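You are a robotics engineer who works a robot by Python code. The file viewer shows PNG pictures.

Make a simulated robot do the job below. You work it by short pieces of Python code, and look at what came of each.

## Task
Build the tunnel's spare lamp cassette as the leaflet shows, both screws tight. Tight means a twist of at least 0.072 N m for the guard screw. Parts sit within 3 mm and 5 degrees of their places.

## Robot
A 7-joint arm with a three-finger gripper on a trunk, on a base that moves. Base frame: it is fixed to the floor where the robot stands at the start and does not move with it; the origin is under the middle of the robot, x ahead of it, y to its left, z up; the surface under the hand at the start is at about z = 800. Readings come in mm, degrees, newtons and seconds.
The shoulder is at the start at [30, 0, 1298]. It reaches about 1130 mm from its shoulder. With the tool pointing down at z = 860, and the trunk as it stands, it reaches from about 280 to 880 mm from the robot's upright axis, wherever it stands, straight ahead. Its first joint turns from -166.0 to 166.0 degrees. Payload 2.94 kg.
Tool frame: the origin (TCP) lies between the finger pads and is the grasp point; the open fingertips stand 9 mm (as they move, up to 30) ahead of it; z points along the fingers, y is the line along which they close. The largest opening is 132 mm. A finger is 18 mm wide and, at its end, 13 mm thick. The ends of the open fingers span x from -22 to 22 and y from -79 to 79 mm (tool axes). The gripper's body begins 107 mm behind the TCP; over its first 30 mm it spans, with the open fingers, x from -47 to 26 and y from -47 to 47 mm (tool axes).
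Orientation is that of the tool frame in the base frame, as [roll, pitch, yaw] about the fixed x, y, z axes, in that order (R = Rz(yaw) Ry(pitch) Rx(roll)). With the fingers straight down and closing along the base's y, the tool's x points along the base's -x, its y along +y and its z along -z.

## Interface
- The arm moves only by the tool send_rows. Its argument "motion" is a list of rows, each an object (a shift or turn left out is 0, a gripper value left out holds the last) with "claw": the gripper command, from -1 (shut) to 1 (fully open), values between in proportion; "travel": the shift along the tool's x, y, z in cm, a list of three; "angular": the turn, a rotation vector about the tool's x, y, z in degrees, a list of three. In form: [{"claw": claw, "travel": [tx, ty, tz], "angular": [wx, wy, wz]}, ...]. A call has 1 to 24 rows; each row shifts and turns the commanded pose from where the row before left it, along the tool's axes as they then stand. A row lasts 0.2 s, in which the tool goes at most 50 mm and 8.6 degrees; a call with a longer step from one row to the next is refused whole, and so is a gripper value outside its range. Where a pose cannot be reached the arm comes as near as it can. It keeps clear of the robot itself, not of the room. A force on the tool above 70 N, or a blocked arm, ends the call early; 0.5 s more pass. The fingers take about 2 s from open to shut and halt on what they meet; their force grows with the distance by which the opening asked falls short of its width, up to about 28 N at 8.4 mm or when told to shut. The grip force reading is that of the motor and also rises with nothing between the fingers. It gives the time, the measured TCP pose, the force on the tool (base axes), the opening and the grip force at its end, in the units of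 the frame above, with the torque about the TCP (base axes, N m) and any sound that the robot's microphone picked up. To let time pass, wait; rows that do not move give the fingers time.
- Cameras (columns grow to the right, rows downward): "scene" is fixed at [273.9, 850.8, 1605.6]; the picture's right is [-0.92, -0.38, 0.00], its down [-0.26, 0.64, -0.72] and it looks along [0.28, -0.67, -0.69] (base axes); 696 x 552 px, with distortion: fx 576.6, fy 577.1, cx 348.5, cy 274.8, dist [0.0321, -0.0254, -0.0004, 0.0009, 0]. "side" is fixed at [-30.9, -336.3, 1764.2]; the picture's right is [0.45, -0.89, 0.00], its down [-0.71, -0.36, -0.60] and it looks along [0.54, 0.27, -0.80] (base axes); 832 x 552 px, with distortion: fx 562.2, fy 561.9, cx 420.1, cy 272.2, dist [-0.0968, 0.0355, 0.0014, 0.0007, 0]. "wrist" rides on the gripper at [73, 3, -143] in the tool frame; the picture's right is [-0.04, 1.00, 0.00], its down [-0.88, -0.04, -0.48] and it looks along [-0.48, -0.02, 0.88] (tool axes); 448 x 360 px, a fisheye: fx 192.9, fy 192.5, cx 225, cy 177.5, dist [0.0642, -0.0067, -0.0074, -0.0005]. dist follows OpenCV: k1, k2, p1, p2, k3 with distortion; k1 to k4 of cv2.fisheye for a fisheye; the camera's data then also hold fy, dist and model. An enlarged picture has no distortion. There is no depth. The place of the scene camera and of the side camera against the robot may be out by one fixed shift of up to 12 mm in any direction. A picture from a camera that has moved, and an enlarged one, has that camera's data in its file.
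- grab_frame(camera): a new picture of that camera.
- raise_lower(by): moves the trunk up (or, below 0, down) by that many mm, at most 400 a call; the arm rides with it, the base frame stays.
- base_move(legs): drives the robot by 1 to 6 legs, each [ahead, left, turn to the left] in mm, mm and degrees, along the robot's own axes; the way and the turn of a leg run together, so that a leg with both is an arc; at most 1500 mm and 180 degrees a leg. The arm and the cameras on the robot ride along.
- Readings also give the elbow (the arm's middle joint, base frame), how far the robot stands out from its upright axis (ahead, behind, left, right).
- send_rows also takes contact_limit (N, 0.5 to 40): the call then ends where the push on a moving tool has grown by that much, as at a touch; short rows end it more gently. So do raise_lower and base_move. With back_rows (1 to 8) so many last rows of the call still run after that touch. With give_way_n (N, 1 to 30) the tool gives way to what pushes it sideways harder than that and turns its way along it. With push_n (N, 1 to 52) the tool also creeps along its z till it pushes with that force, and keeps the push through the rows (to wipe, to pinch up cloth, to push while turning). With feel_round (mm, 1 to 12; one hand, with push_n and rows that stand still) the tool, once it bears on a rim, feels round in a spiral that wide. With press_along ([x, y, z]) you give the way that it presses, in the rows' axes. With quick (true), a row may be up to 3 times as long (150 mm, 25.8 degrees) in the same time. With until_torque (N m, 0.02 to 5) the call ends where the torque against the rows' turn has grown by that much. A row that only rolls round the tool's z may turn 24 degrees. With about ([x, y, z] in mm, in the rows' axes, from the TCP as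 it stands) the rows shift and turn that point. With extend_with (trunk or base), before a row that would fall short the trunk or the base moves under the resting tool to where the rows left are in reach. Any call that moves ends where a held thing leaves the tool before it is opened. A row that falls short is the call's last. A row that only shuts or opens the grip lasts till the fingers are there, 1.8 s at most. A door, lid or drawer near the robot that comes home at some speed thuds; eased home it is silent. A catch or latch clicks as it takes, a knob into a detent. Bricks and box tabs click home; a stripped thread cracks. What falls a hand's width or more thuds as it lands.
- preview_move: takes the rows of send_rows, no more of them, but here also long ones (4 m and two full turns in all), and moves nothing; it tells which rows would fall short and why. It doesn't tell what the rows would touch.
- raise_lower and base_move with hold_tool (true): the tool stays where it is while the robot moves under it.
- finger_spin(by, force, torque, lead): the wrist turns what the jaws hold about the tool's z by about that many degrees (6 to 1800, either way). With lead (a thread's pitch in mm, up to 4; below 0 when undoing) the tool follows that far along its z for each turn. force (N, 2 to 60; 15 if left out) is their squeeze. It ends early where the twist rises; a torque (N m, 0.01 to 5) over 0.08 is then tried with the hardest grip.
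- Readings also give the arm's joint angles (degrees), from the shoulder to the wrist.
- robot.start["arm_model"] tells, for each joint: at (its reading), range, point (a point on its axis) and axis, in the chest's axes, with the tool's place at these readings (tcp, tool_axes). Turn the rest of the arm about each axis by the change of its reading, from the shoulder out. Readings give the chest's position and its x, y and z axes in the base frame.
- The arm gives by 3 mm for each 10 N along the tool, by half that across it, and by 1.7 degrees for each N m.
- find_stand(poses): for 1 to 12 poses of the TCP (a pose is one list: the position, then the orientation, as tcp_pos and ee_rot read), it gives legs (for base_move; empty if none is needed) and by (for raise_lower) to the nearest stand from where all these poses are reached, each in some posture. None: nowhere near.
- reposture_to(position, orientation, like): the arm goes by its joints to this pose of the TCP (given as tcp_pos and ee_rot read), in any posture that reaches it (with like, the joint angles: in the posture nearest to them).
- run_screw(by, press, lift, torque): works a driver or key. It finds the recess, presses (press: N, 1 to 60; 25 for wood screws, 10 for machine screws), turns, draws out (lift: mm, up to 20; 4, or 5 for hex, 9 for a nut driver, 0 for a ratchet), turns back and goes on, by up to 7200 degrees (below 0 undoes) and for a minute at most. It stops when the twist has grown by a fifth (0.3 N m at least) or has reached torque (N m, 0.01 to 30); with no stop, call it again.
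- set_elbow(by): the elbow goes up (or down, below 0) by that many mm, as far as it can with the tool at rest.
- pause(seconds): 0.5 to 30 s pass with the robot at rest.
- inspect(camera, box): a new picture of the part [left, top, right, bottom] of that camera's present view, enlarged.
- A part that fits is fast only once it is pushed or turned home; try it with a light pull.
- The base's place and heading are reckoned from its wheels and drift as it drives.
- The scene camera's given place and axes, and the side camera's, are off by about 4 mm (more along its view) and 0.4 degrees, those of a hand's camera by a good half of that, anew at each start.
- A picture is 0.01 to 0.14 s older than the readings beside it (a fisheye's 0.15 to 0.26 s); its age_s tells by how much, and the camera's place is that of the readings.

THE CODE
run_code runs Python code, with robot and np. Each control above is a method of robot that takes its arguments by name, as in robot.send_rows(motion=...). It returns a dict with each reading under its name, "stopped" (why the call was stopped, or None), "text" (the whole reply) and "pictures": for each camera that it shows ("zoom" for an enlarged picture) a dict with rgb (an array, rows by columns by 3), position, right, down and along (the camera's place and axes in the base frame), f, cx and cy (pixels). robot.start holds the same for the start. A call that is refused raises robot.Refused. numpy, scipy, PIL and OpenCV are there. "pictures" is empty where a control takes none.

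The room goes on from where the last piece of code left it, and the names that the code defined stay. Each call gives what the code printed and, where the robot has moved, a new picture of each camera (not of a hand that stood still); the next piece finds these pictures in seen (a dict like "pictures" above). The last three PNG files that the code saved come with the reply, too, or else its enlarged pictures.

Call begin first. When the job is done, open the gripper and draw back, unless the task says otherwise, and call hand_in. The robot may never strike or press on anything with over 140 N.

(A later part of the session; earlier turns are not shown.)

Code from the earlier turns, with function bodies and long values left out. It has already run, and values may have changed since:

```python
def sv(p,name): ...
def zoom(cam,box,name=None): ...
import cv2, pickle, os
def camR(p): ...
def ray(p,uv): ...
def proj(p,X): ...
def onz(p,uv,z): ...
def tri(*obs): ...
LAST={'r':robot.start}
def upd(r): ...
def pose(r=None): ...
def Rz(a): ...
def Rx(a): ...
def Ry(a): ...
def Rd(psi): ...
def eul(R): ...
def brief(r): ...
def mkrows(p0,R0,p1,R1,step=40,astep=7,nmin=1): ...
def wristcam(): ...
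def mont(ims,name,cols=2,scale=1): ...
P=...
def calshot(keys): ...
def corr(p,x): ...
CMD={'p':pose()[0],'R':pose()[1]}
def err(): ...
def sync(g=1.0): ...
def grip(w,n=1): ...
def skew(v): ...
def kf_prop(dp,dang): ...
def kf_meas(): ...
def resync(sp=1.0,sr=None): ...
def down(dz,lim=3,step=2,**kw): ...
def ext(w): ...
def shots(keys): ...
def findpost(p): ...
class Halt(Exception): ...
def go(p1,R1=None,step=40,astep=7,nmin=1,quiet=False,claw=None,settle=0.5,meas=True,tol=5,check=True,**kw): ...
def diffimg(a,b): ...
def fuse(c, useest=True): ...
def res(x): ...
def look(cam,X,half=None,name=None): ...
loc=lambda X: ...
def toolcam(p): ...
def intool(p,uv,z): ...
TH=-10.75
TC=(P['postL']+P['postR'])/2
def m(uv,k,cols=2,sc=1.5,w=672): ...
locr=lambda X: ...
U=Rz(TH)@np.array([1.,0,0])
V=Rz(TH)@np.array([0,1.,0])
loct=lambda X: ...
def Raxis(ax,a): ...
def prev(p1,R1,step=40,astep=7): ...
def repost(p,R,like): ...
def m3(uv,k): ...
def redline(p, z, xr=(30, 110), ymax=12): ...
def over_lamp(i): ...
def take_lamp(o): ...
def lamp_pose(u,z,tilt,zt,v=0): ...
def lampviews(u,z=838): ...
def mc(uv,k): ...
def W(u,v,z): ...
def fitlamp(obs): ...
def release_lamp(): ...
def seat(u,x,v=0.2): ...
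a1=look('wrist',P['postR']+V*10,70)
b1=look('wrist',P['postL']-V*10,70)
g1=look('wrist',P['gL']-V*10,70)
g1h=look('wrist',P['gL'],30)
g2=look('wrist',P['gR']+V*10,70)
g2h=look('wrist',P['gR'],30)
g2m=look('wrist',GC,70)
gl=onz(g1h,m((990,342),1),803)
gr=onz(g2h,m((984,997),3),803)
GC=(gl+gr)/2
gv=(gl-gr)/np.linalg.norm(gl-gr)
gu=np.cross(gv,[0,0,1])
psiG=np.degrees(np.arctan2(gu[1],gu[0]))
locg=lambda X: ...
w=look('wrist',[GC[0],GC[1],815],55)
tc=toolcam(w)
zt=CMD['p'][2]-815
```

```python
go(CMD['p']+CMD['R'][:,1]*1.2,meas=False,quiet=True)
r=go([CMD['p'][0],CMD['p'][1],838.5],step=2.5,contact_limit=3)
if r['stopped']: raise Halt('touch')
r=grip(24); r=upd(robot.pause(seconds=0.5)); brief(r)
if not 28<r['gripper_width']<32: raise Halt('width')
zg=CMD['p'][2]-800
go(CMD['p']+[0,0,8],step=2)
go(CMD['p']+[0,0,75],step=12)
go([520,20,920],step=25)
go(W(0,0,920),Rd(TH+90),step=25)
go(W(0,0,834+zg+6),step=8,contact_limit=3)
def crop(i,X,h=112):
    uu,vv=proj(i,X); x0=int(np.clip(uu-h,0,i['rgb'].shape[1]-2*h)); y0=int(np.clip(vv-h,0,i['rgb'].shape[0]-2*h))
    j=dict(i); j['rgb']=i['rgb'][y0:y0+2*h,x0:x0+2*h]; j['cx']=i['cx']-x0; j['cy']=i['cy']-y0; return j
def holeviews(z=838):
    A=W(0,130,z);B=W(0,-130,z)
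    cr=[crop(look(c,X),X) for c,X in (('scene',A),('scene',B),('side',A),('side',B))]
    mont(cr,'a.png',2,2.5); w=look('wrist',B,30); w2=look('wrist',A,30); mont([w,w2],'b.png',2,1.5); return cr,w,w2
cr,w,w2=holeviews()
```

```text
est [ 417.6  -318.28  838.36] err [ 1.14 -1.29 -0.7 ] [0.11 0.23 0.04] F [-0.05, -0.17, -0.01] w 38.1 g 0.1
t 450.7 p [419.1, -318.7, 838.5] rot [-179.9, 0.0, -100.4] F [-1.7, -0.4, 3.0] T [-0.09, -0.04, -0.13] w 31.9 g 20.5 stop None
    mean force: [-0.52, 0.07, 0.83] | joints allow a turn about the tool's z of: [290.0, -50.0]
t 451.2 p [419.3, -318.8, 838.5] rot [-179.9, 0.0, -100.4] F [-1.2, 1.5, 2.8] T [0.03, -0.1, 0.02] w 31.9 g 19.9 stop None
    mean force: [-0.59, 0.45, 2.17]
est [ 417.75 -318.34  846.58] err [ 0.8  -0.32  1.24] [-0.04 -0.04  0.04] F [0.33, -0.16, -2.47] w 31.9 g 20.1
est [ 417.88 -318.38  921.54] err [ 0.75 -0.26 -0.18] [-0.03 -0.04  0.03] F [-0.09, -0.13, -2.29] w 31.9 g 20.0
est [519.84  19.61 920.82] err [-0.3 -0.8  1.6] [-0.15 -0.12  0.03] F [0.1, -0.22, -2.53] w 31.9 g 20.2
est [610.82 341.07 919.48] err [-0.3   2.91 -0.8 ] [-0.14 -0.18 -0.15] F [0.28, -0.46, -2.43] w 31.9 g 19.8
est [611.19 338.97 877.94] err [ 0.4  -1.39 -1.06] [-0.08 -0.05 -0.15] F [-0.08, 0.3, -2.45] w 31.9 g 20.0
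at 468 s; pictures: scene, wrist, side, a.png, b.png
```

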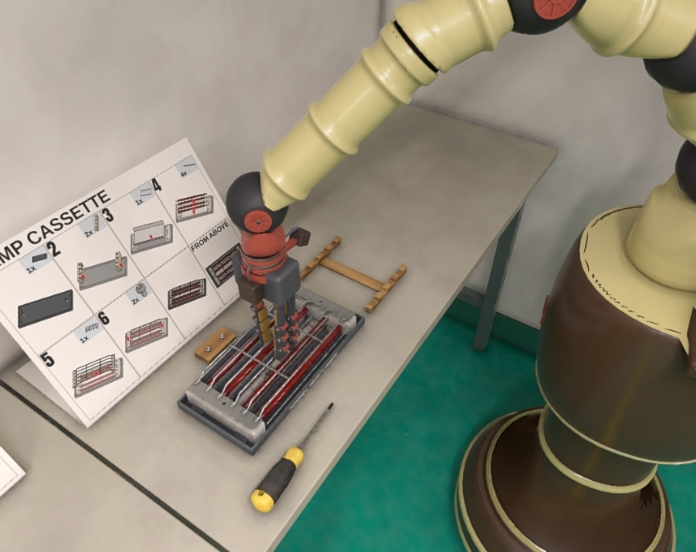

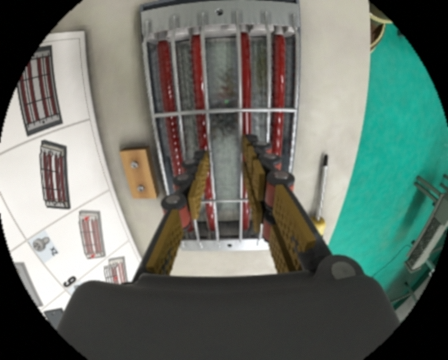

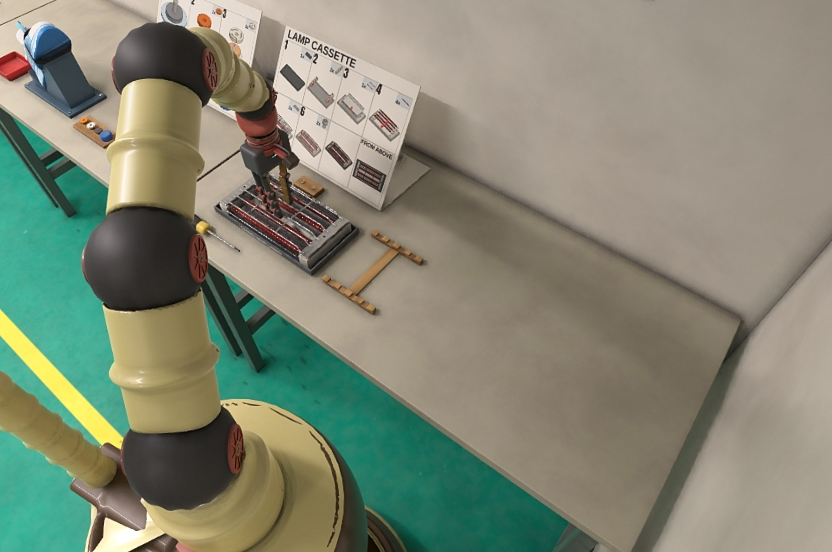

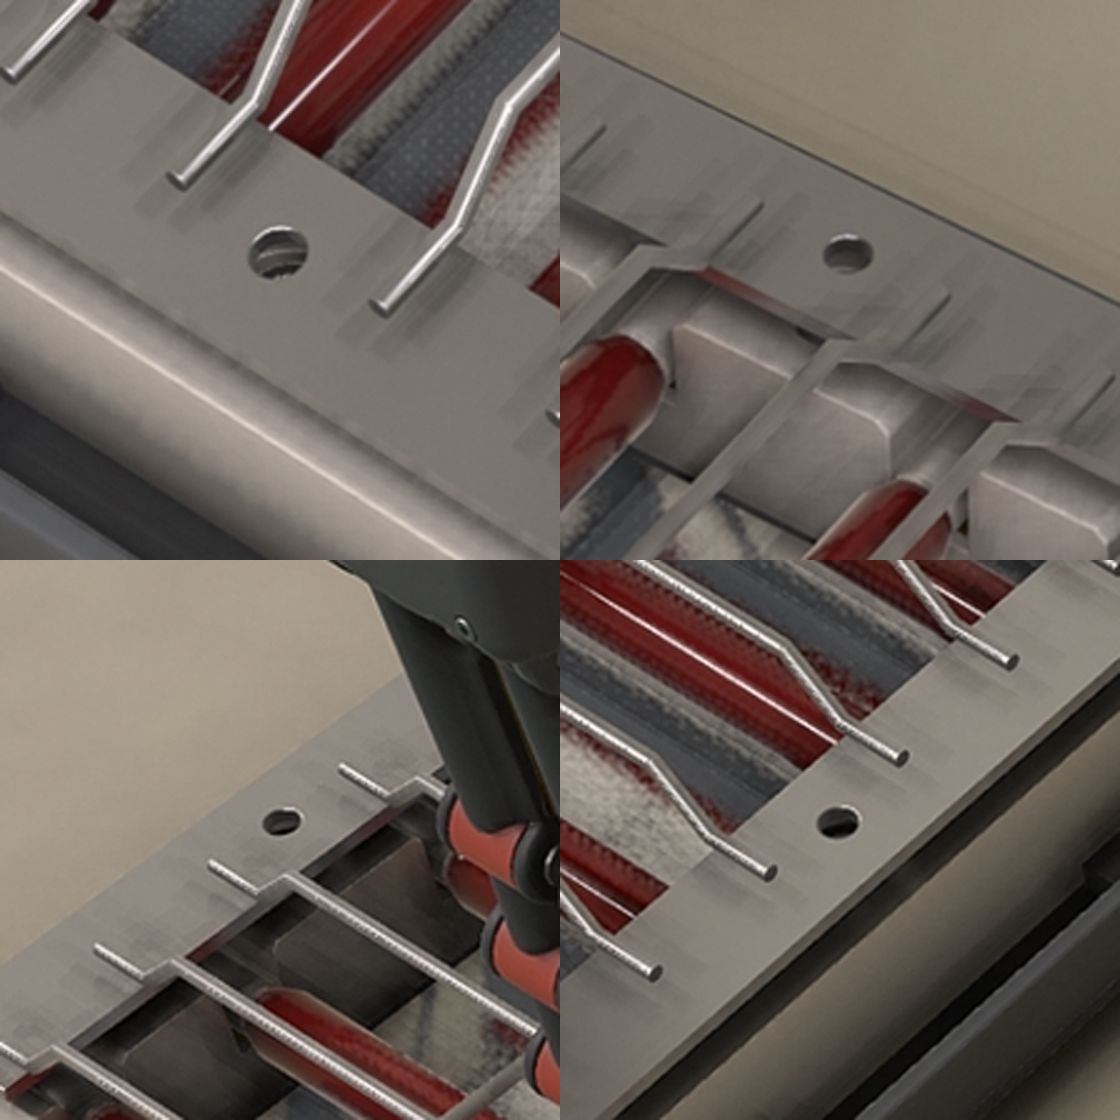

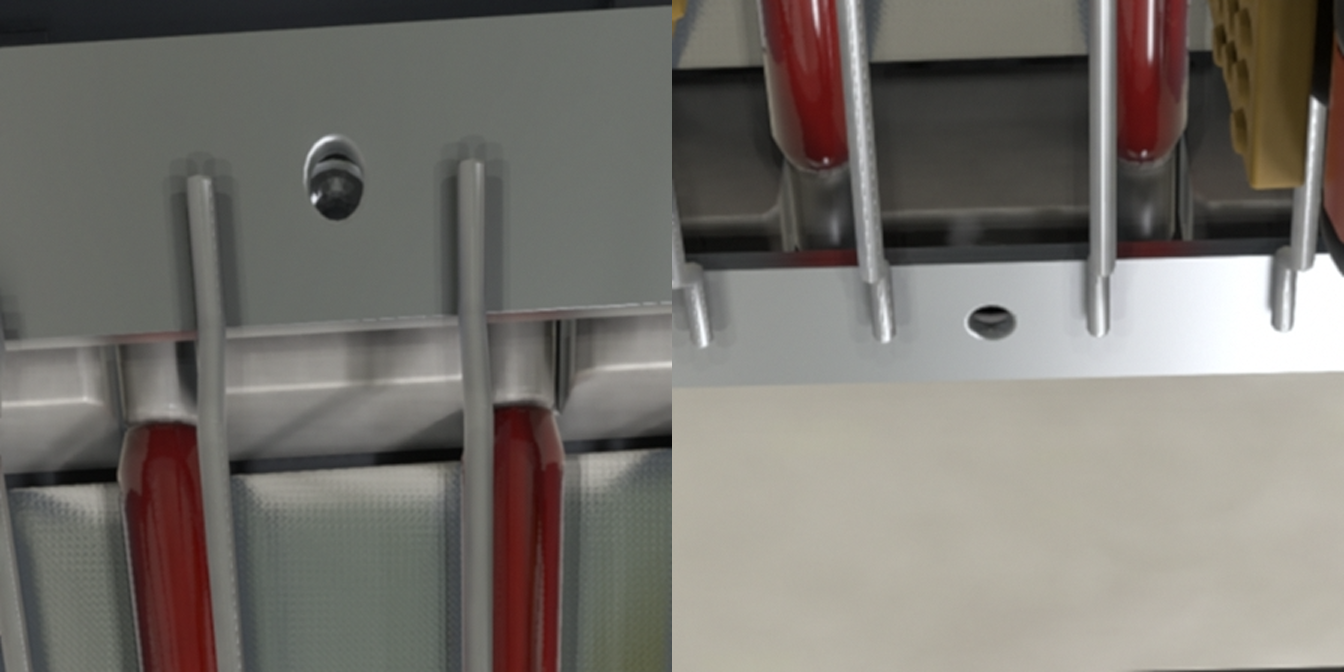

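```python
PLf=np.array([0.14,130.52,834.57]); PRf=np.array([-0.36,-129.62,834.37])
def holes(uvs):
    a,e1=tri((cr[0],mc(uvs[0],0)),(cr[2],mc(uvs[2],2))); b,e2=tri((cr[1],mc(uvs[1],1)),(cr[3],mc(uvs[3],3)))
    a=loct(a)-PLf;b=loct(b)-PRf; print('L',a,e1,'R',b,e2); return a,b
a,b=holes([(277,252),(848,253),(281,821),(839,822)])
```

```text
L [ 0.41 -0.97  7.99] [0.21, 0.21] R [-0.22 -1.04  8.83] [0.19, 0.19]
at 468 s; pictures: none, as the robot has not moved
```

```python
go(CMD['p']-U*0.1+V*1.0+[0,0,-3.5],Rz(0.14)@CMD['R'],nmin=3,meas=False,settle=1)
cr,w,w2=holeviews()
```

```text
est [611.28 339.97 874.44] err [ 0.62 -0.47 -0.14] [-0.06 -0.04 -0.26] F [-0.36, 0.04, -2.21] w 31.9 g 19.8
at 470 s; pictures: scene, wrist, side, a.png, b.png
```

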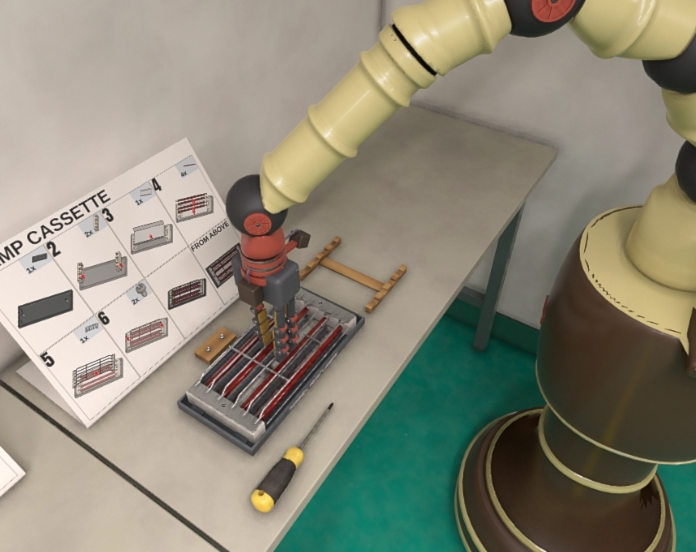

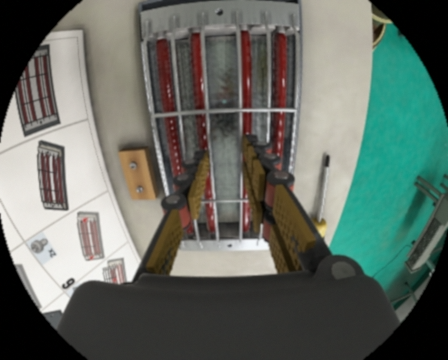

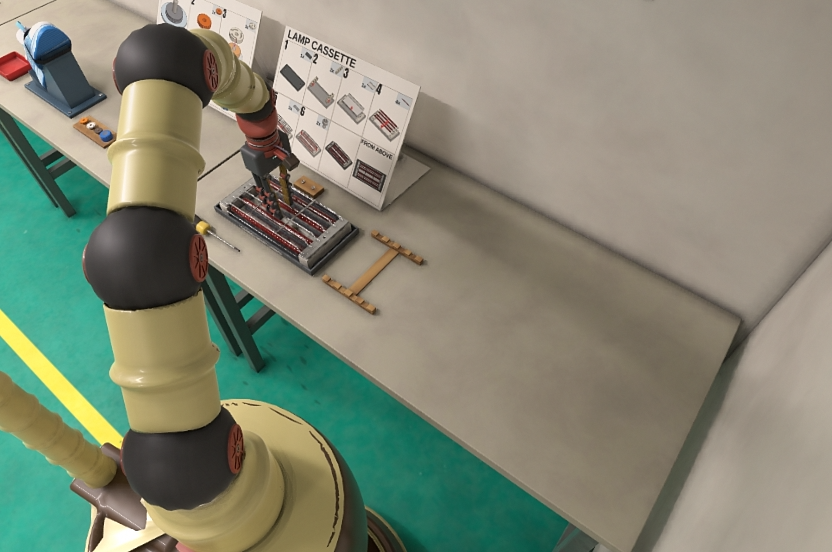

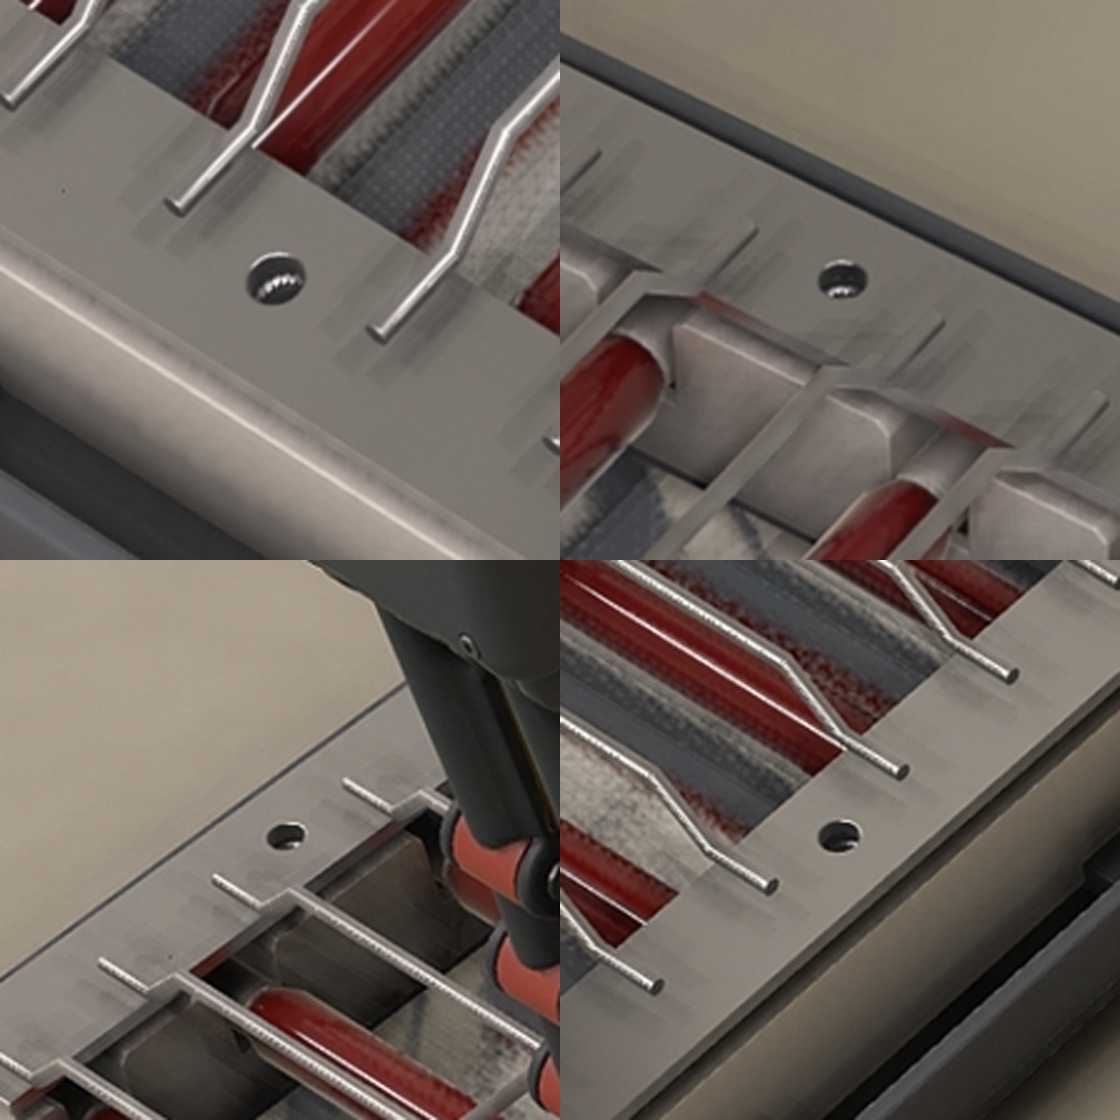

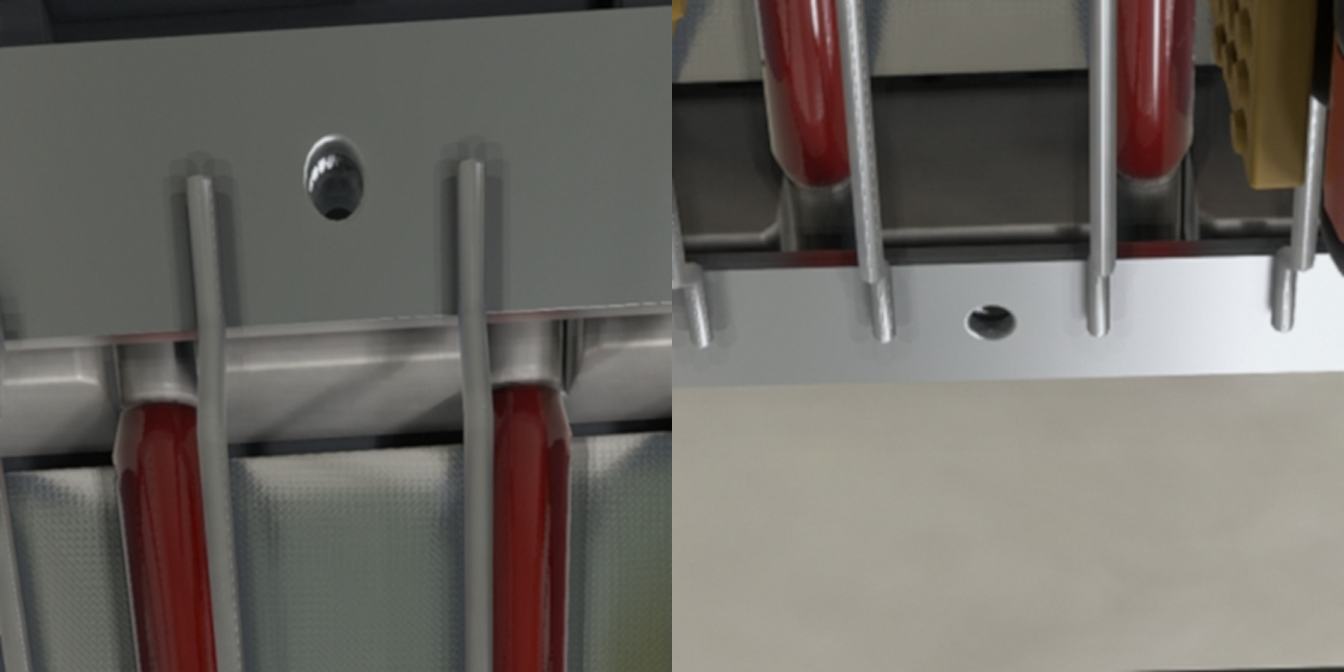

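```python
a,b=holes([(275,279),(842,280),(286,836),(839,836)])
dc=-(a+b)/2; dyaw=np.degrees((a[0]-b[0])/260); print(dc,dyaw)
assert np.abs(dc[:2]).max()<1
go(CMD['p']+U*dc[0]+V*dc[1],Rz(dyaw)@CMD['R'],nmin=2,meas=False)
r=down(4,3,0.4); r=upd(robot.pause(seconds=0.5)); brief(r)
cr,w,w2=holeviews()
```

```text
L [ 0.79 -0.14  3.81] [0.25, 0.25] R [ 0.08 -0.    4.74] [0.16, 0.16]
[-0.43  0.07 -4.27] 0.1578525023935882
est [610.87 340.12 874.44] err [-0.27 -1.62  0.16] [-0.04  0.05  0.08] F [-0.17, -0.21, -1.79] w 31.9 g 20.5
t 473.8 p [611.0, 339.3, 872.6] rot [-180.0, -0.1, -100.3] F [0.4, 0.3, -1.9] T [-0.04, 0.02, -0.02] w 31.9 g 20.0 stop stopped in row 9: the force on the tool changed by as much as was asked; the commanded pose now lies on the row's line, as far along as the tool got
    joints allow a turn about the tool's z of: [220.0, -120.0] | stopped in row 9: the force on the tool changed by as much as was asked; the commanded pose now lies on the row's line, as far along as the tool got
t 474.3 p [611.2, 339.2, 872.7] rot [180.0, 0.0, -100.4] F [-0.2, 0.0, -2.3] T [0.01, 0.03, 0.0] w 31.9 g 19.6 stop None
    mean force: [-0.3, -0.12, -2.55]
at 474 s; pictures: scene, wrist, side, a.png, b.png
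```

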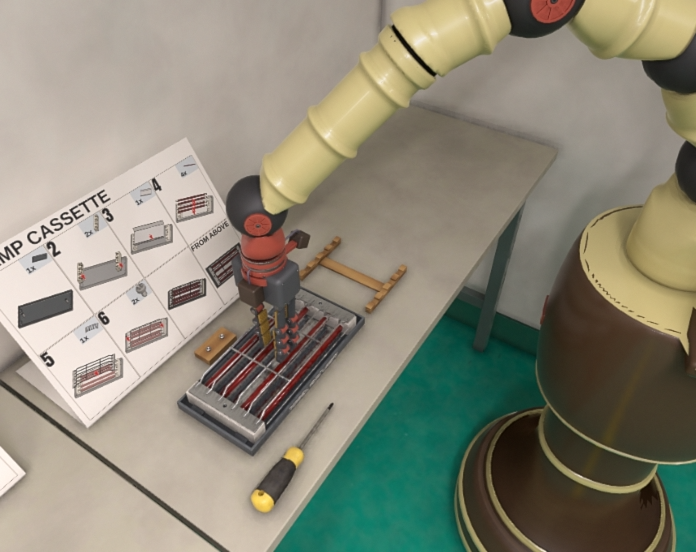

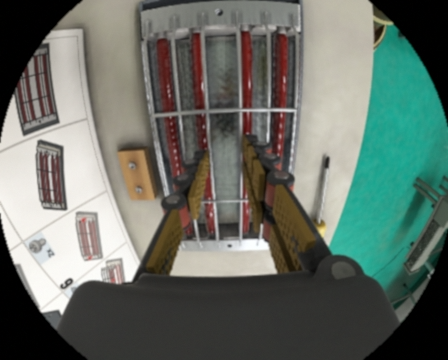

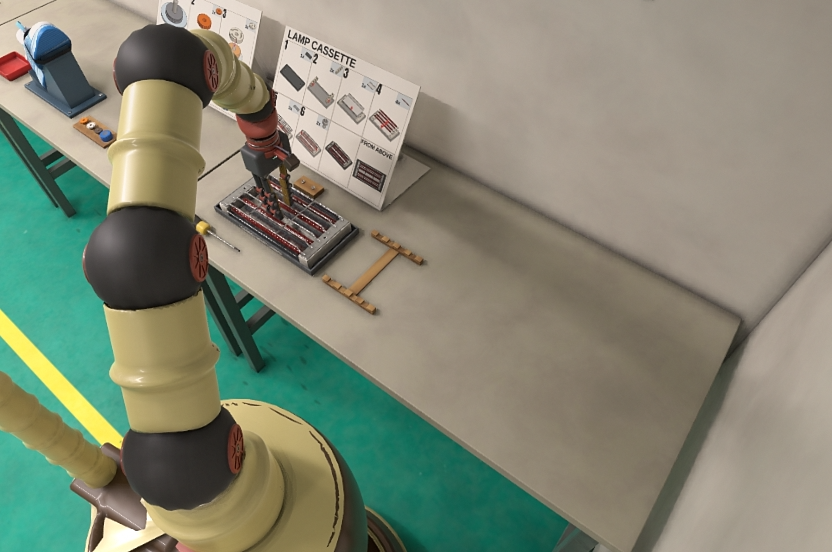

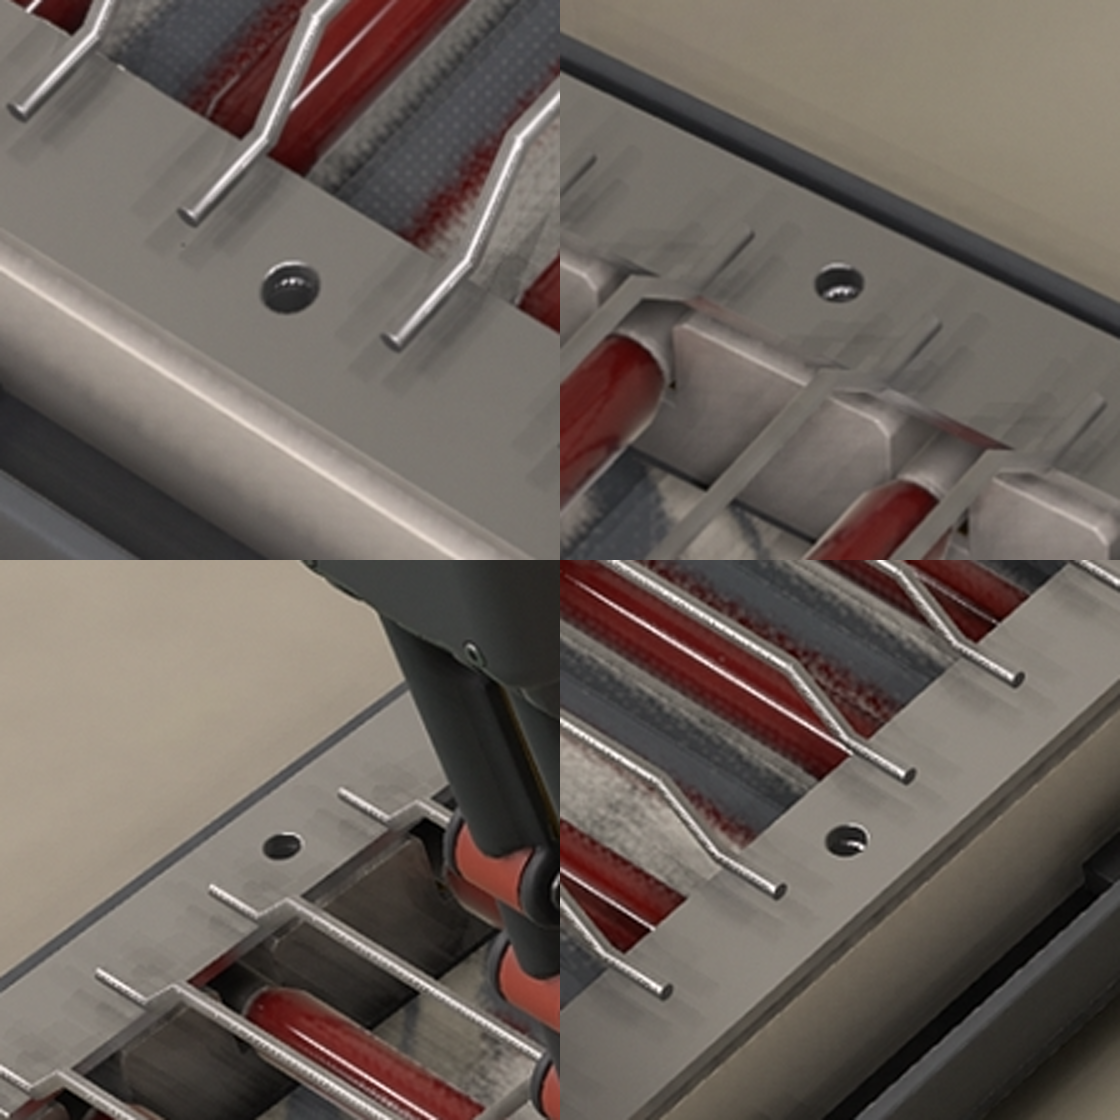

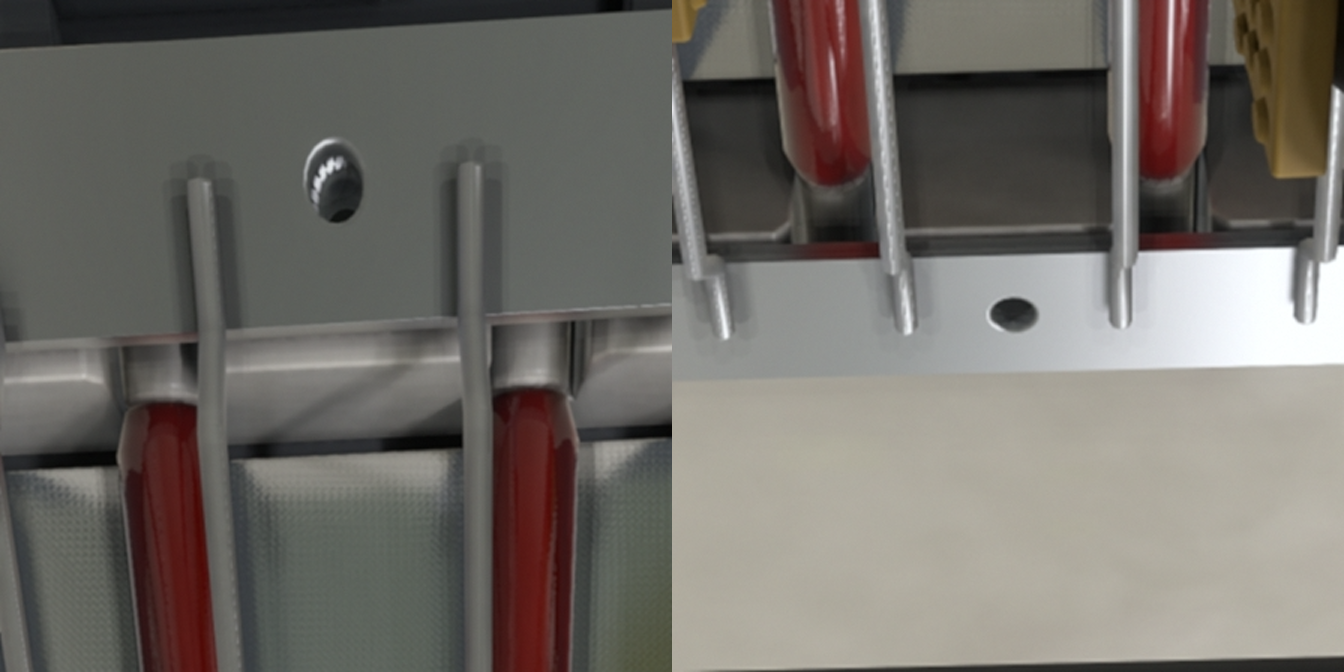

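```python
a,b=holes([(290,287),(839,284),(281,846),(847,840)])
```

```text
L [-0.84 -0.53  3.13] [0.2, 0.2] R [ 0.96 -0.43  3.21] [0.24, 0.24]
at 474 s; pictures: none, as the robot has not moved
```

```python
REFC=[dict(c) for c in cr]; REFH=[mc(uv,k) for k,uv in enumerate([(290,287),(839,284),(281,846),(847,840)])]
def hp(im):
    g=cv2.cvtColor(im,cv2.COLOR_RGB2GRAY).astype(np.float32); return cv2.resize(cv2.GaussianBlur(g,(0,0),0.8)-cv2.GaussianBlur(g,(0,0),4),None,fx=4,fy=4,interpolation=cv2.INTER_CUBIC)
TPL={0:[(190,214),(394,343)],1:[(745,233),(935,328)],2:[(214,889),(343,793)],3:[(779,890),(907,774)]}
def track():
    out=[]
    for k in range(4):
        A=hp(REFC[k]['rgb']);B=hp(cr[k]['rgb']); sh=[]
        for uv in TPL[k]:
            u,v=(mc(uv,k)*4).astype(int); t=A[v-36:v+36,u-36:u+36]; S=B[v-90:v+90,u-90:u+90]
            R_=cv2.matchTemplate(S,t,cv2.TM_CCOEFF_NORMED); _,mx,_,l=cv2.minMaxLoc(R_); sh.append((np.array(l)-54)/4.)
        out.append(REFH[k]+np.mean(sh,0))
        if np.abs(sh[0]-sh[1]).max()>1.2: print('track doubt',k,sh)
    a=loct(tri((cr[0],out[0]),(cr[2],out[2]))[0])-PLf; b=loct(tri((cr[1],out[1]),(cr[3],out[3]))[0])-PRf
    print('L',a,'R',b); return a,b
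go(CMD['p']+V*0.45+[0,0,0.6],Rz(-0.25)@CMD['R'],nmin=2,meas=False,settle=1)
cr,w,w2=holeviews(); a,b=track()
```

```text
est [611.08 339.74 873.2 ] err [-0.78 -0.54  0.  ] [0.06 0.04 0.33] F [-0.08, 0.12, -2.31] w 31.9 g 19.6
L [-1.08  0.18  3.31] R [0.73 0.27 3.16]
at 476 s; pictures: scene, wrist, side, a.png, b.png
```

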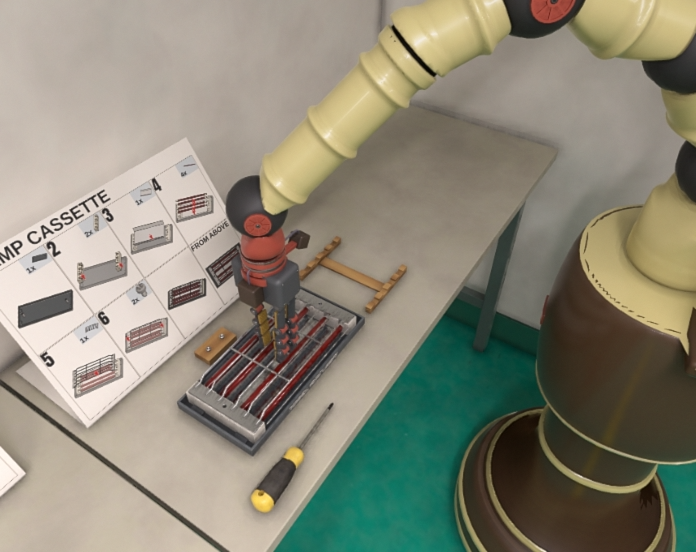

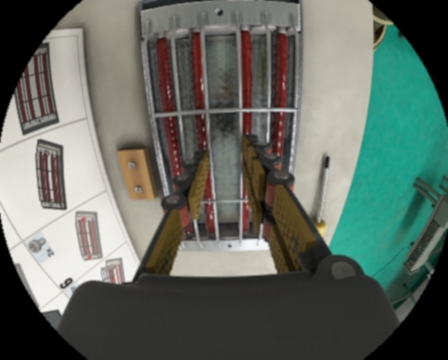

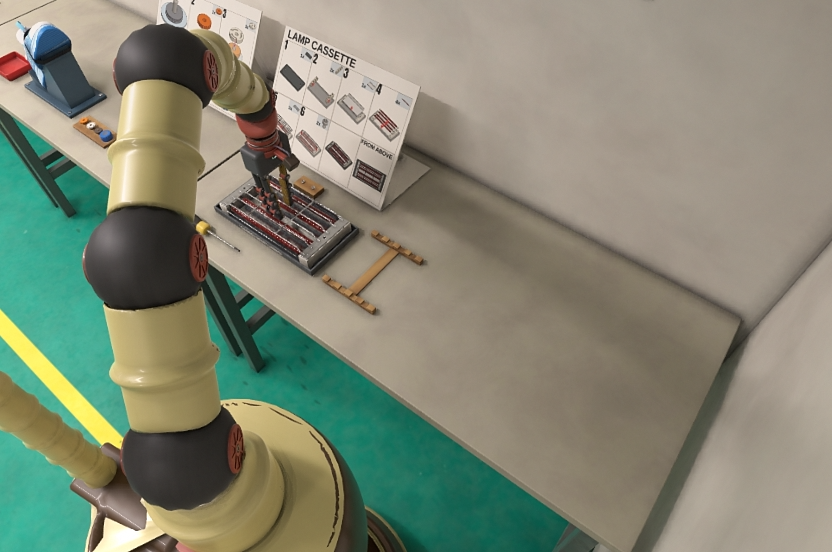

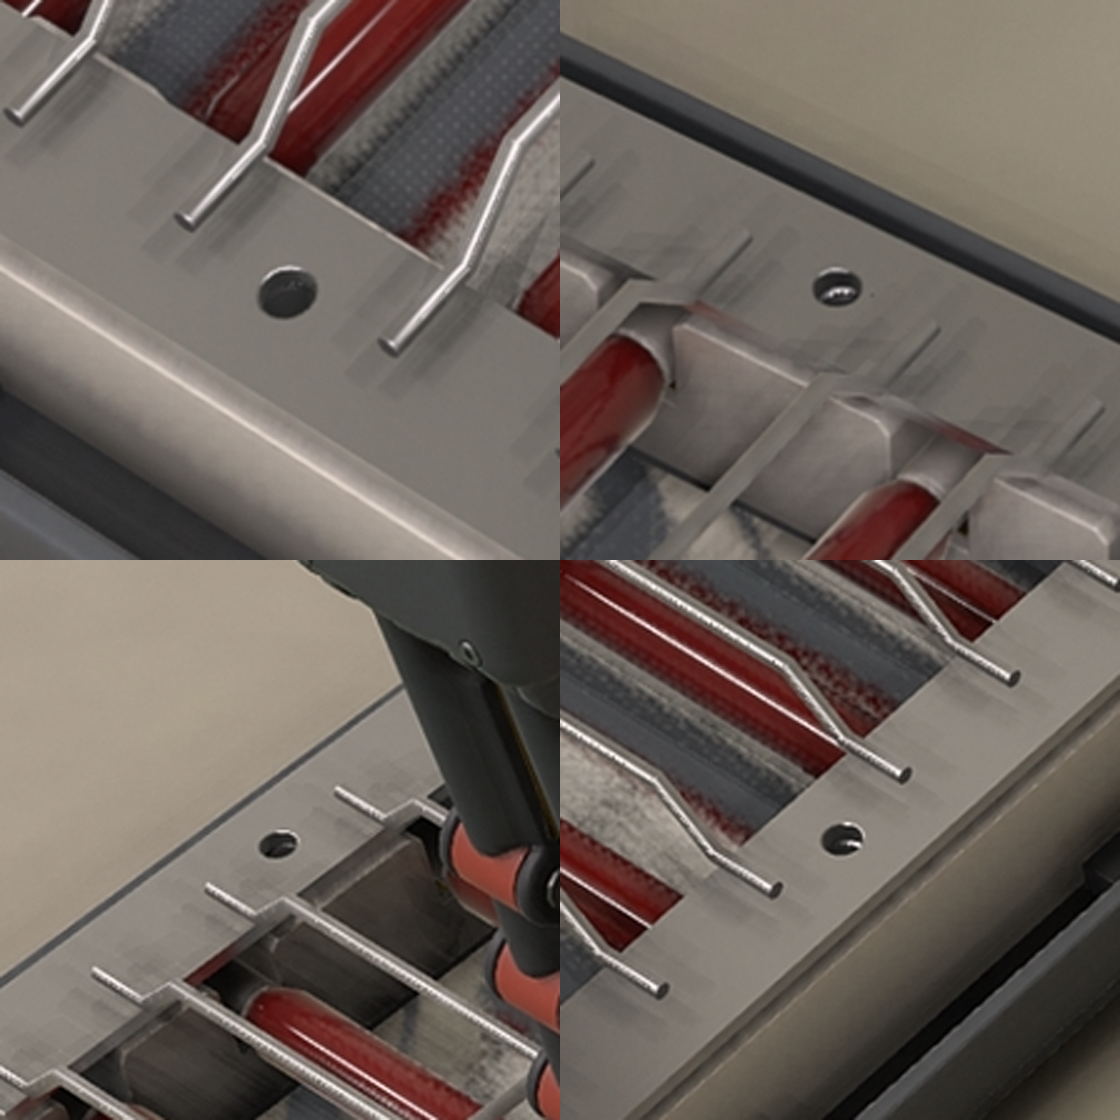

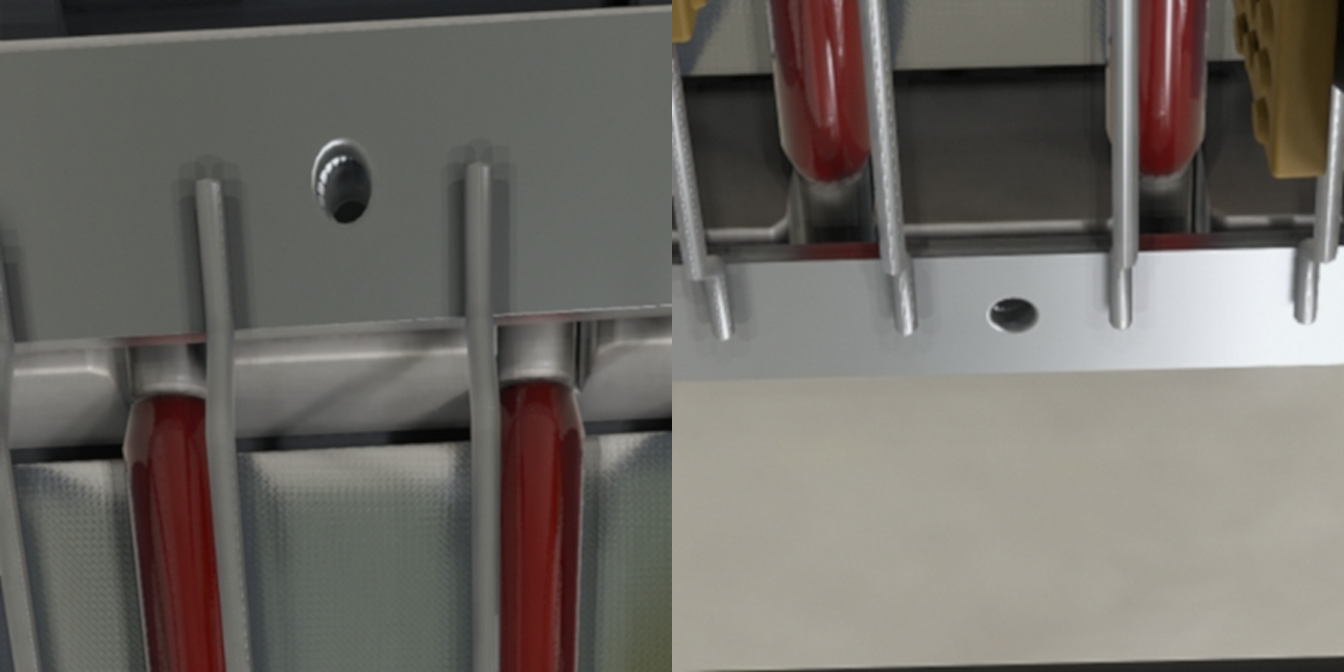

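```python
go(CMD['p']+[0,0,0.6],meas=False,quiet=True)
for it in range(8):
    dc=-(a+b)/2; dyaw=np.degrees((a[0]-b[0])/260)
    if max(abs(a[0]),abs(b[0]))<0.3 and abs(dc[1])<0.25: print('ok'); break
    dy=float(np.clip(dyaw*0.5,-0.12,0.12)) if abs(dyaw)>0.08 else 0
    go(CMD['p']+0.7*(U*dc[0]+V*dc[1]),Rz(dy)@CMD['R'],nmin=2,meas=False,settle=0.5,quiet=True)
    cr,w,w2=holeviews(); a,b=track(); print('  dy',dy,LAST['r']['ee_rot'],LAST['r']['joint angles'])
```

```text
L [ 0.33 -0.29  4.12] R [-0.01 -0.21  4.28]
  dy -0.12 [179.9, -0.3, -100.9] [-30.2, 35.7, 23.9, 75.2, -0.1, 45.1, -48.8]
L [0.35 0.3  3.45] R [-0.03  0.4   3.66]
  dy 0 [179.9, -0.3, -100.9] [-30.3, 35.8, 23.9, 75.1, -0.1, 45.0, -48.8]
L [0.43 0.26 3.36] R [0.01 0.37 3.59]
  dy 0.04209354522285875 [179.9, -0.3, -100.9] [-30.3, 35.8, 23.9, 75.1, -0.1, 45.0, -48.8]
L [0.11 0.08 4.11] R [-0.3   0.14  4.36]
  dy 0.04590242121752946 [179.9, -0.3, -100.9] [-30.3, 35.7, 23.9, 75.2, -0.1, 45.1, -48.8]
ok
at 481 s; pictures: scene, wrist, side, a.png, b.png
```

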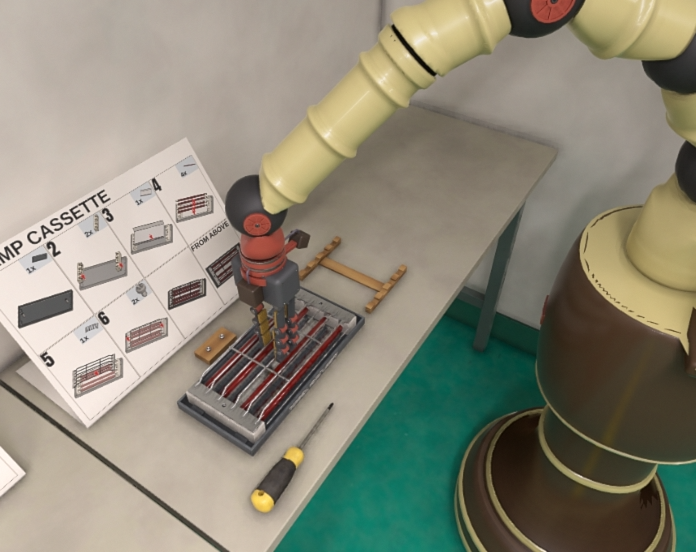

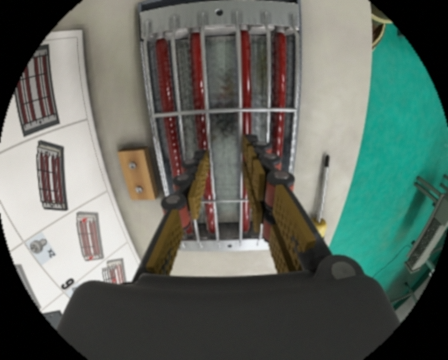

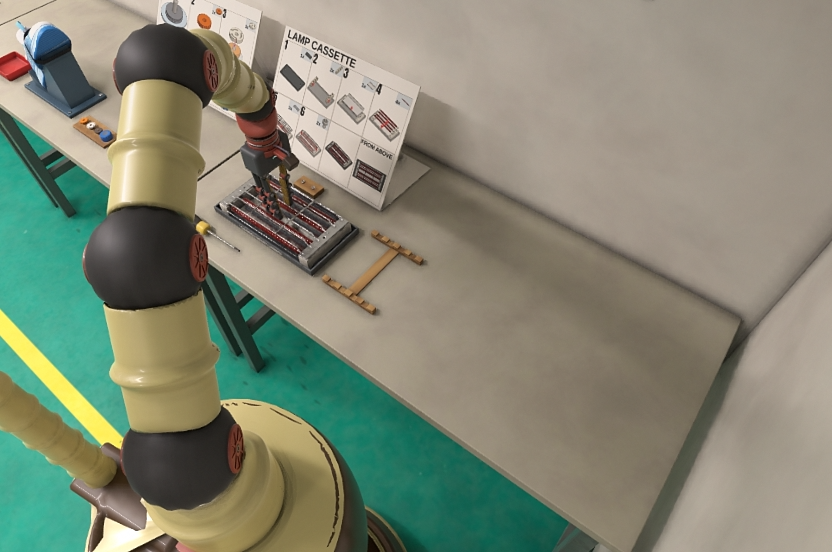

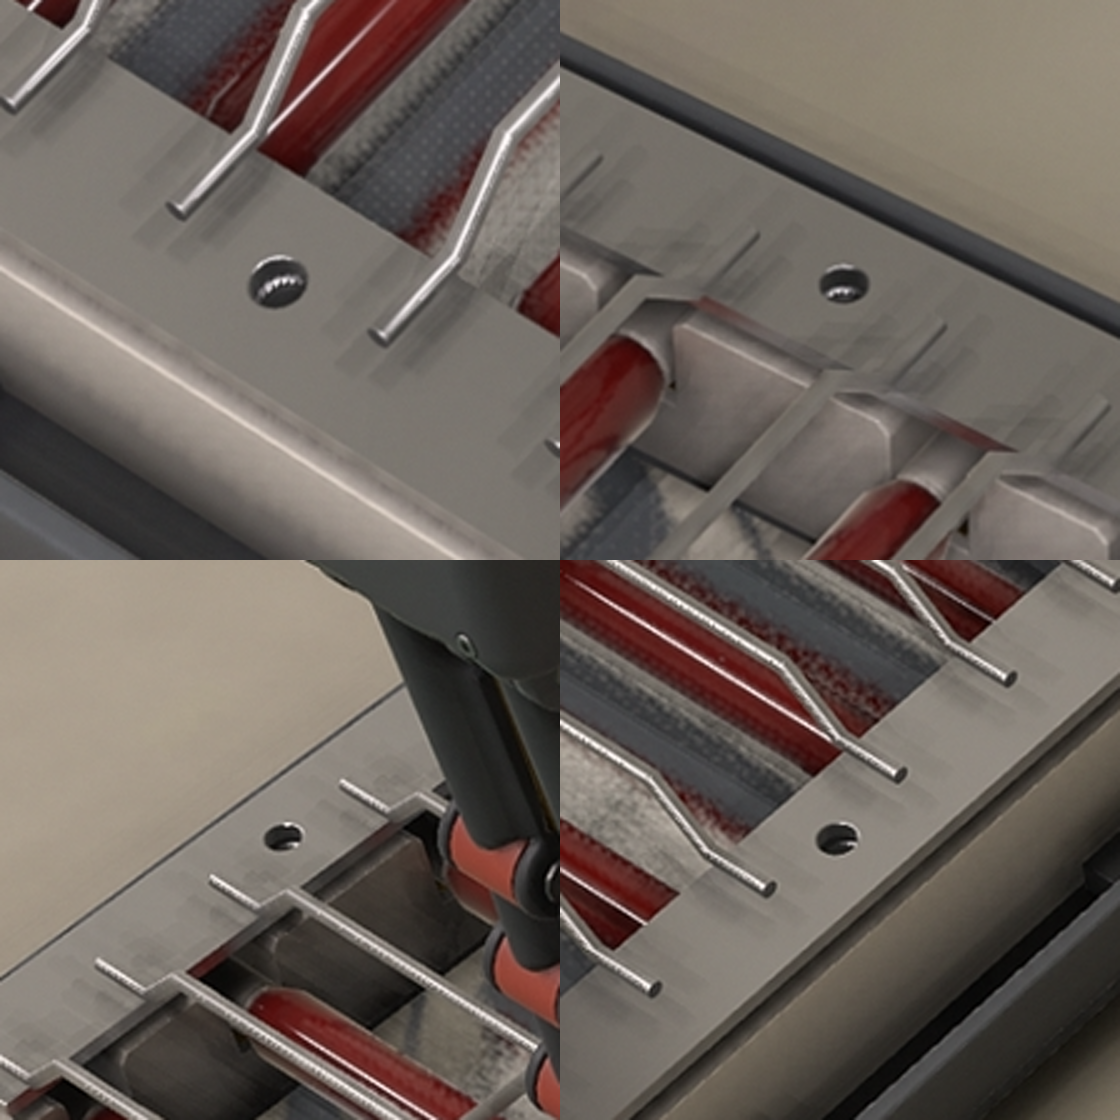

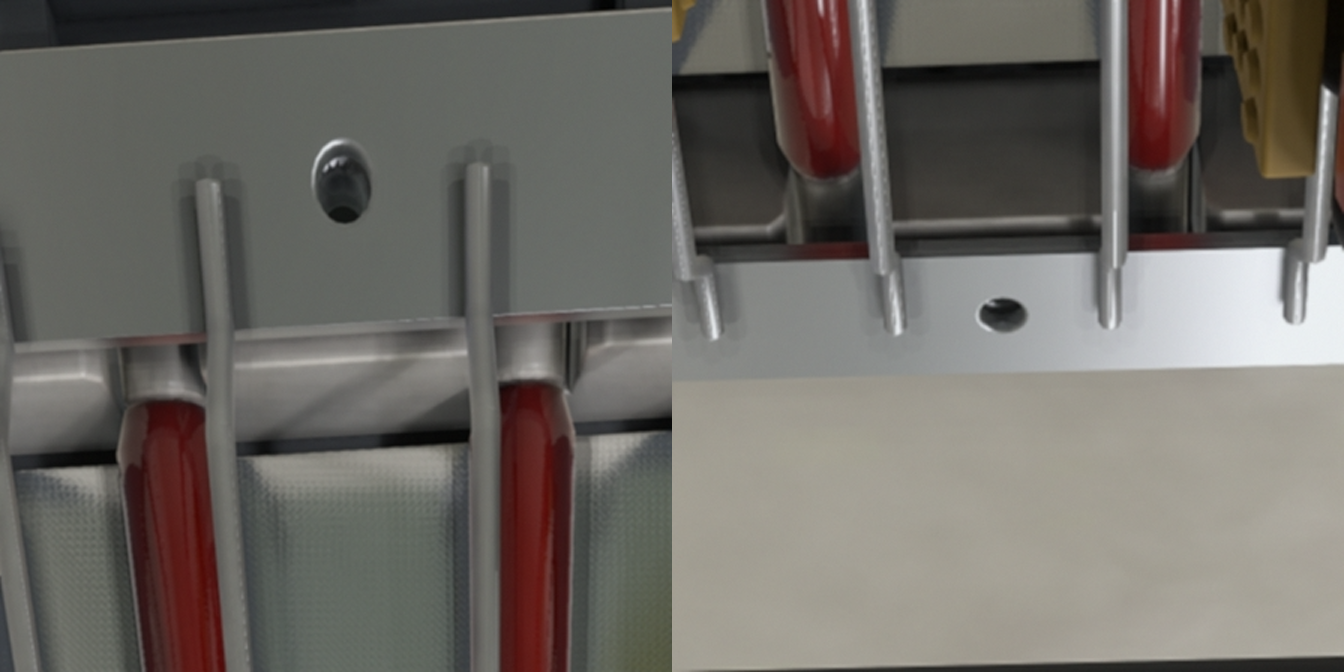

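```python
for it in range(7):
    r=go(CMD['p']+[0,0,-0.7],meas=False,quiet=True,settle=0.5)
    cr,w,w2=holeviews(); a,b=track(); print(r['mean force'])
    if r['mean force'][2]>-0.6: break
```

```text
L [0.1  0.09 4.06] R [-0.35  0.22  4.36]
[-0.01, 0.19, -2.26]
L [-0.76  0.26  3.08] R [-1.13  0.35  2.81]
[-0.45, 0.28, -1.1]
L [-0.09 -0.08  3.13] R [-0.57 -0.02  2.85]
[-0.19, 0.09, -0.2]
at 484 s; pictures: scene, wrist, side, a.png, b.png
```

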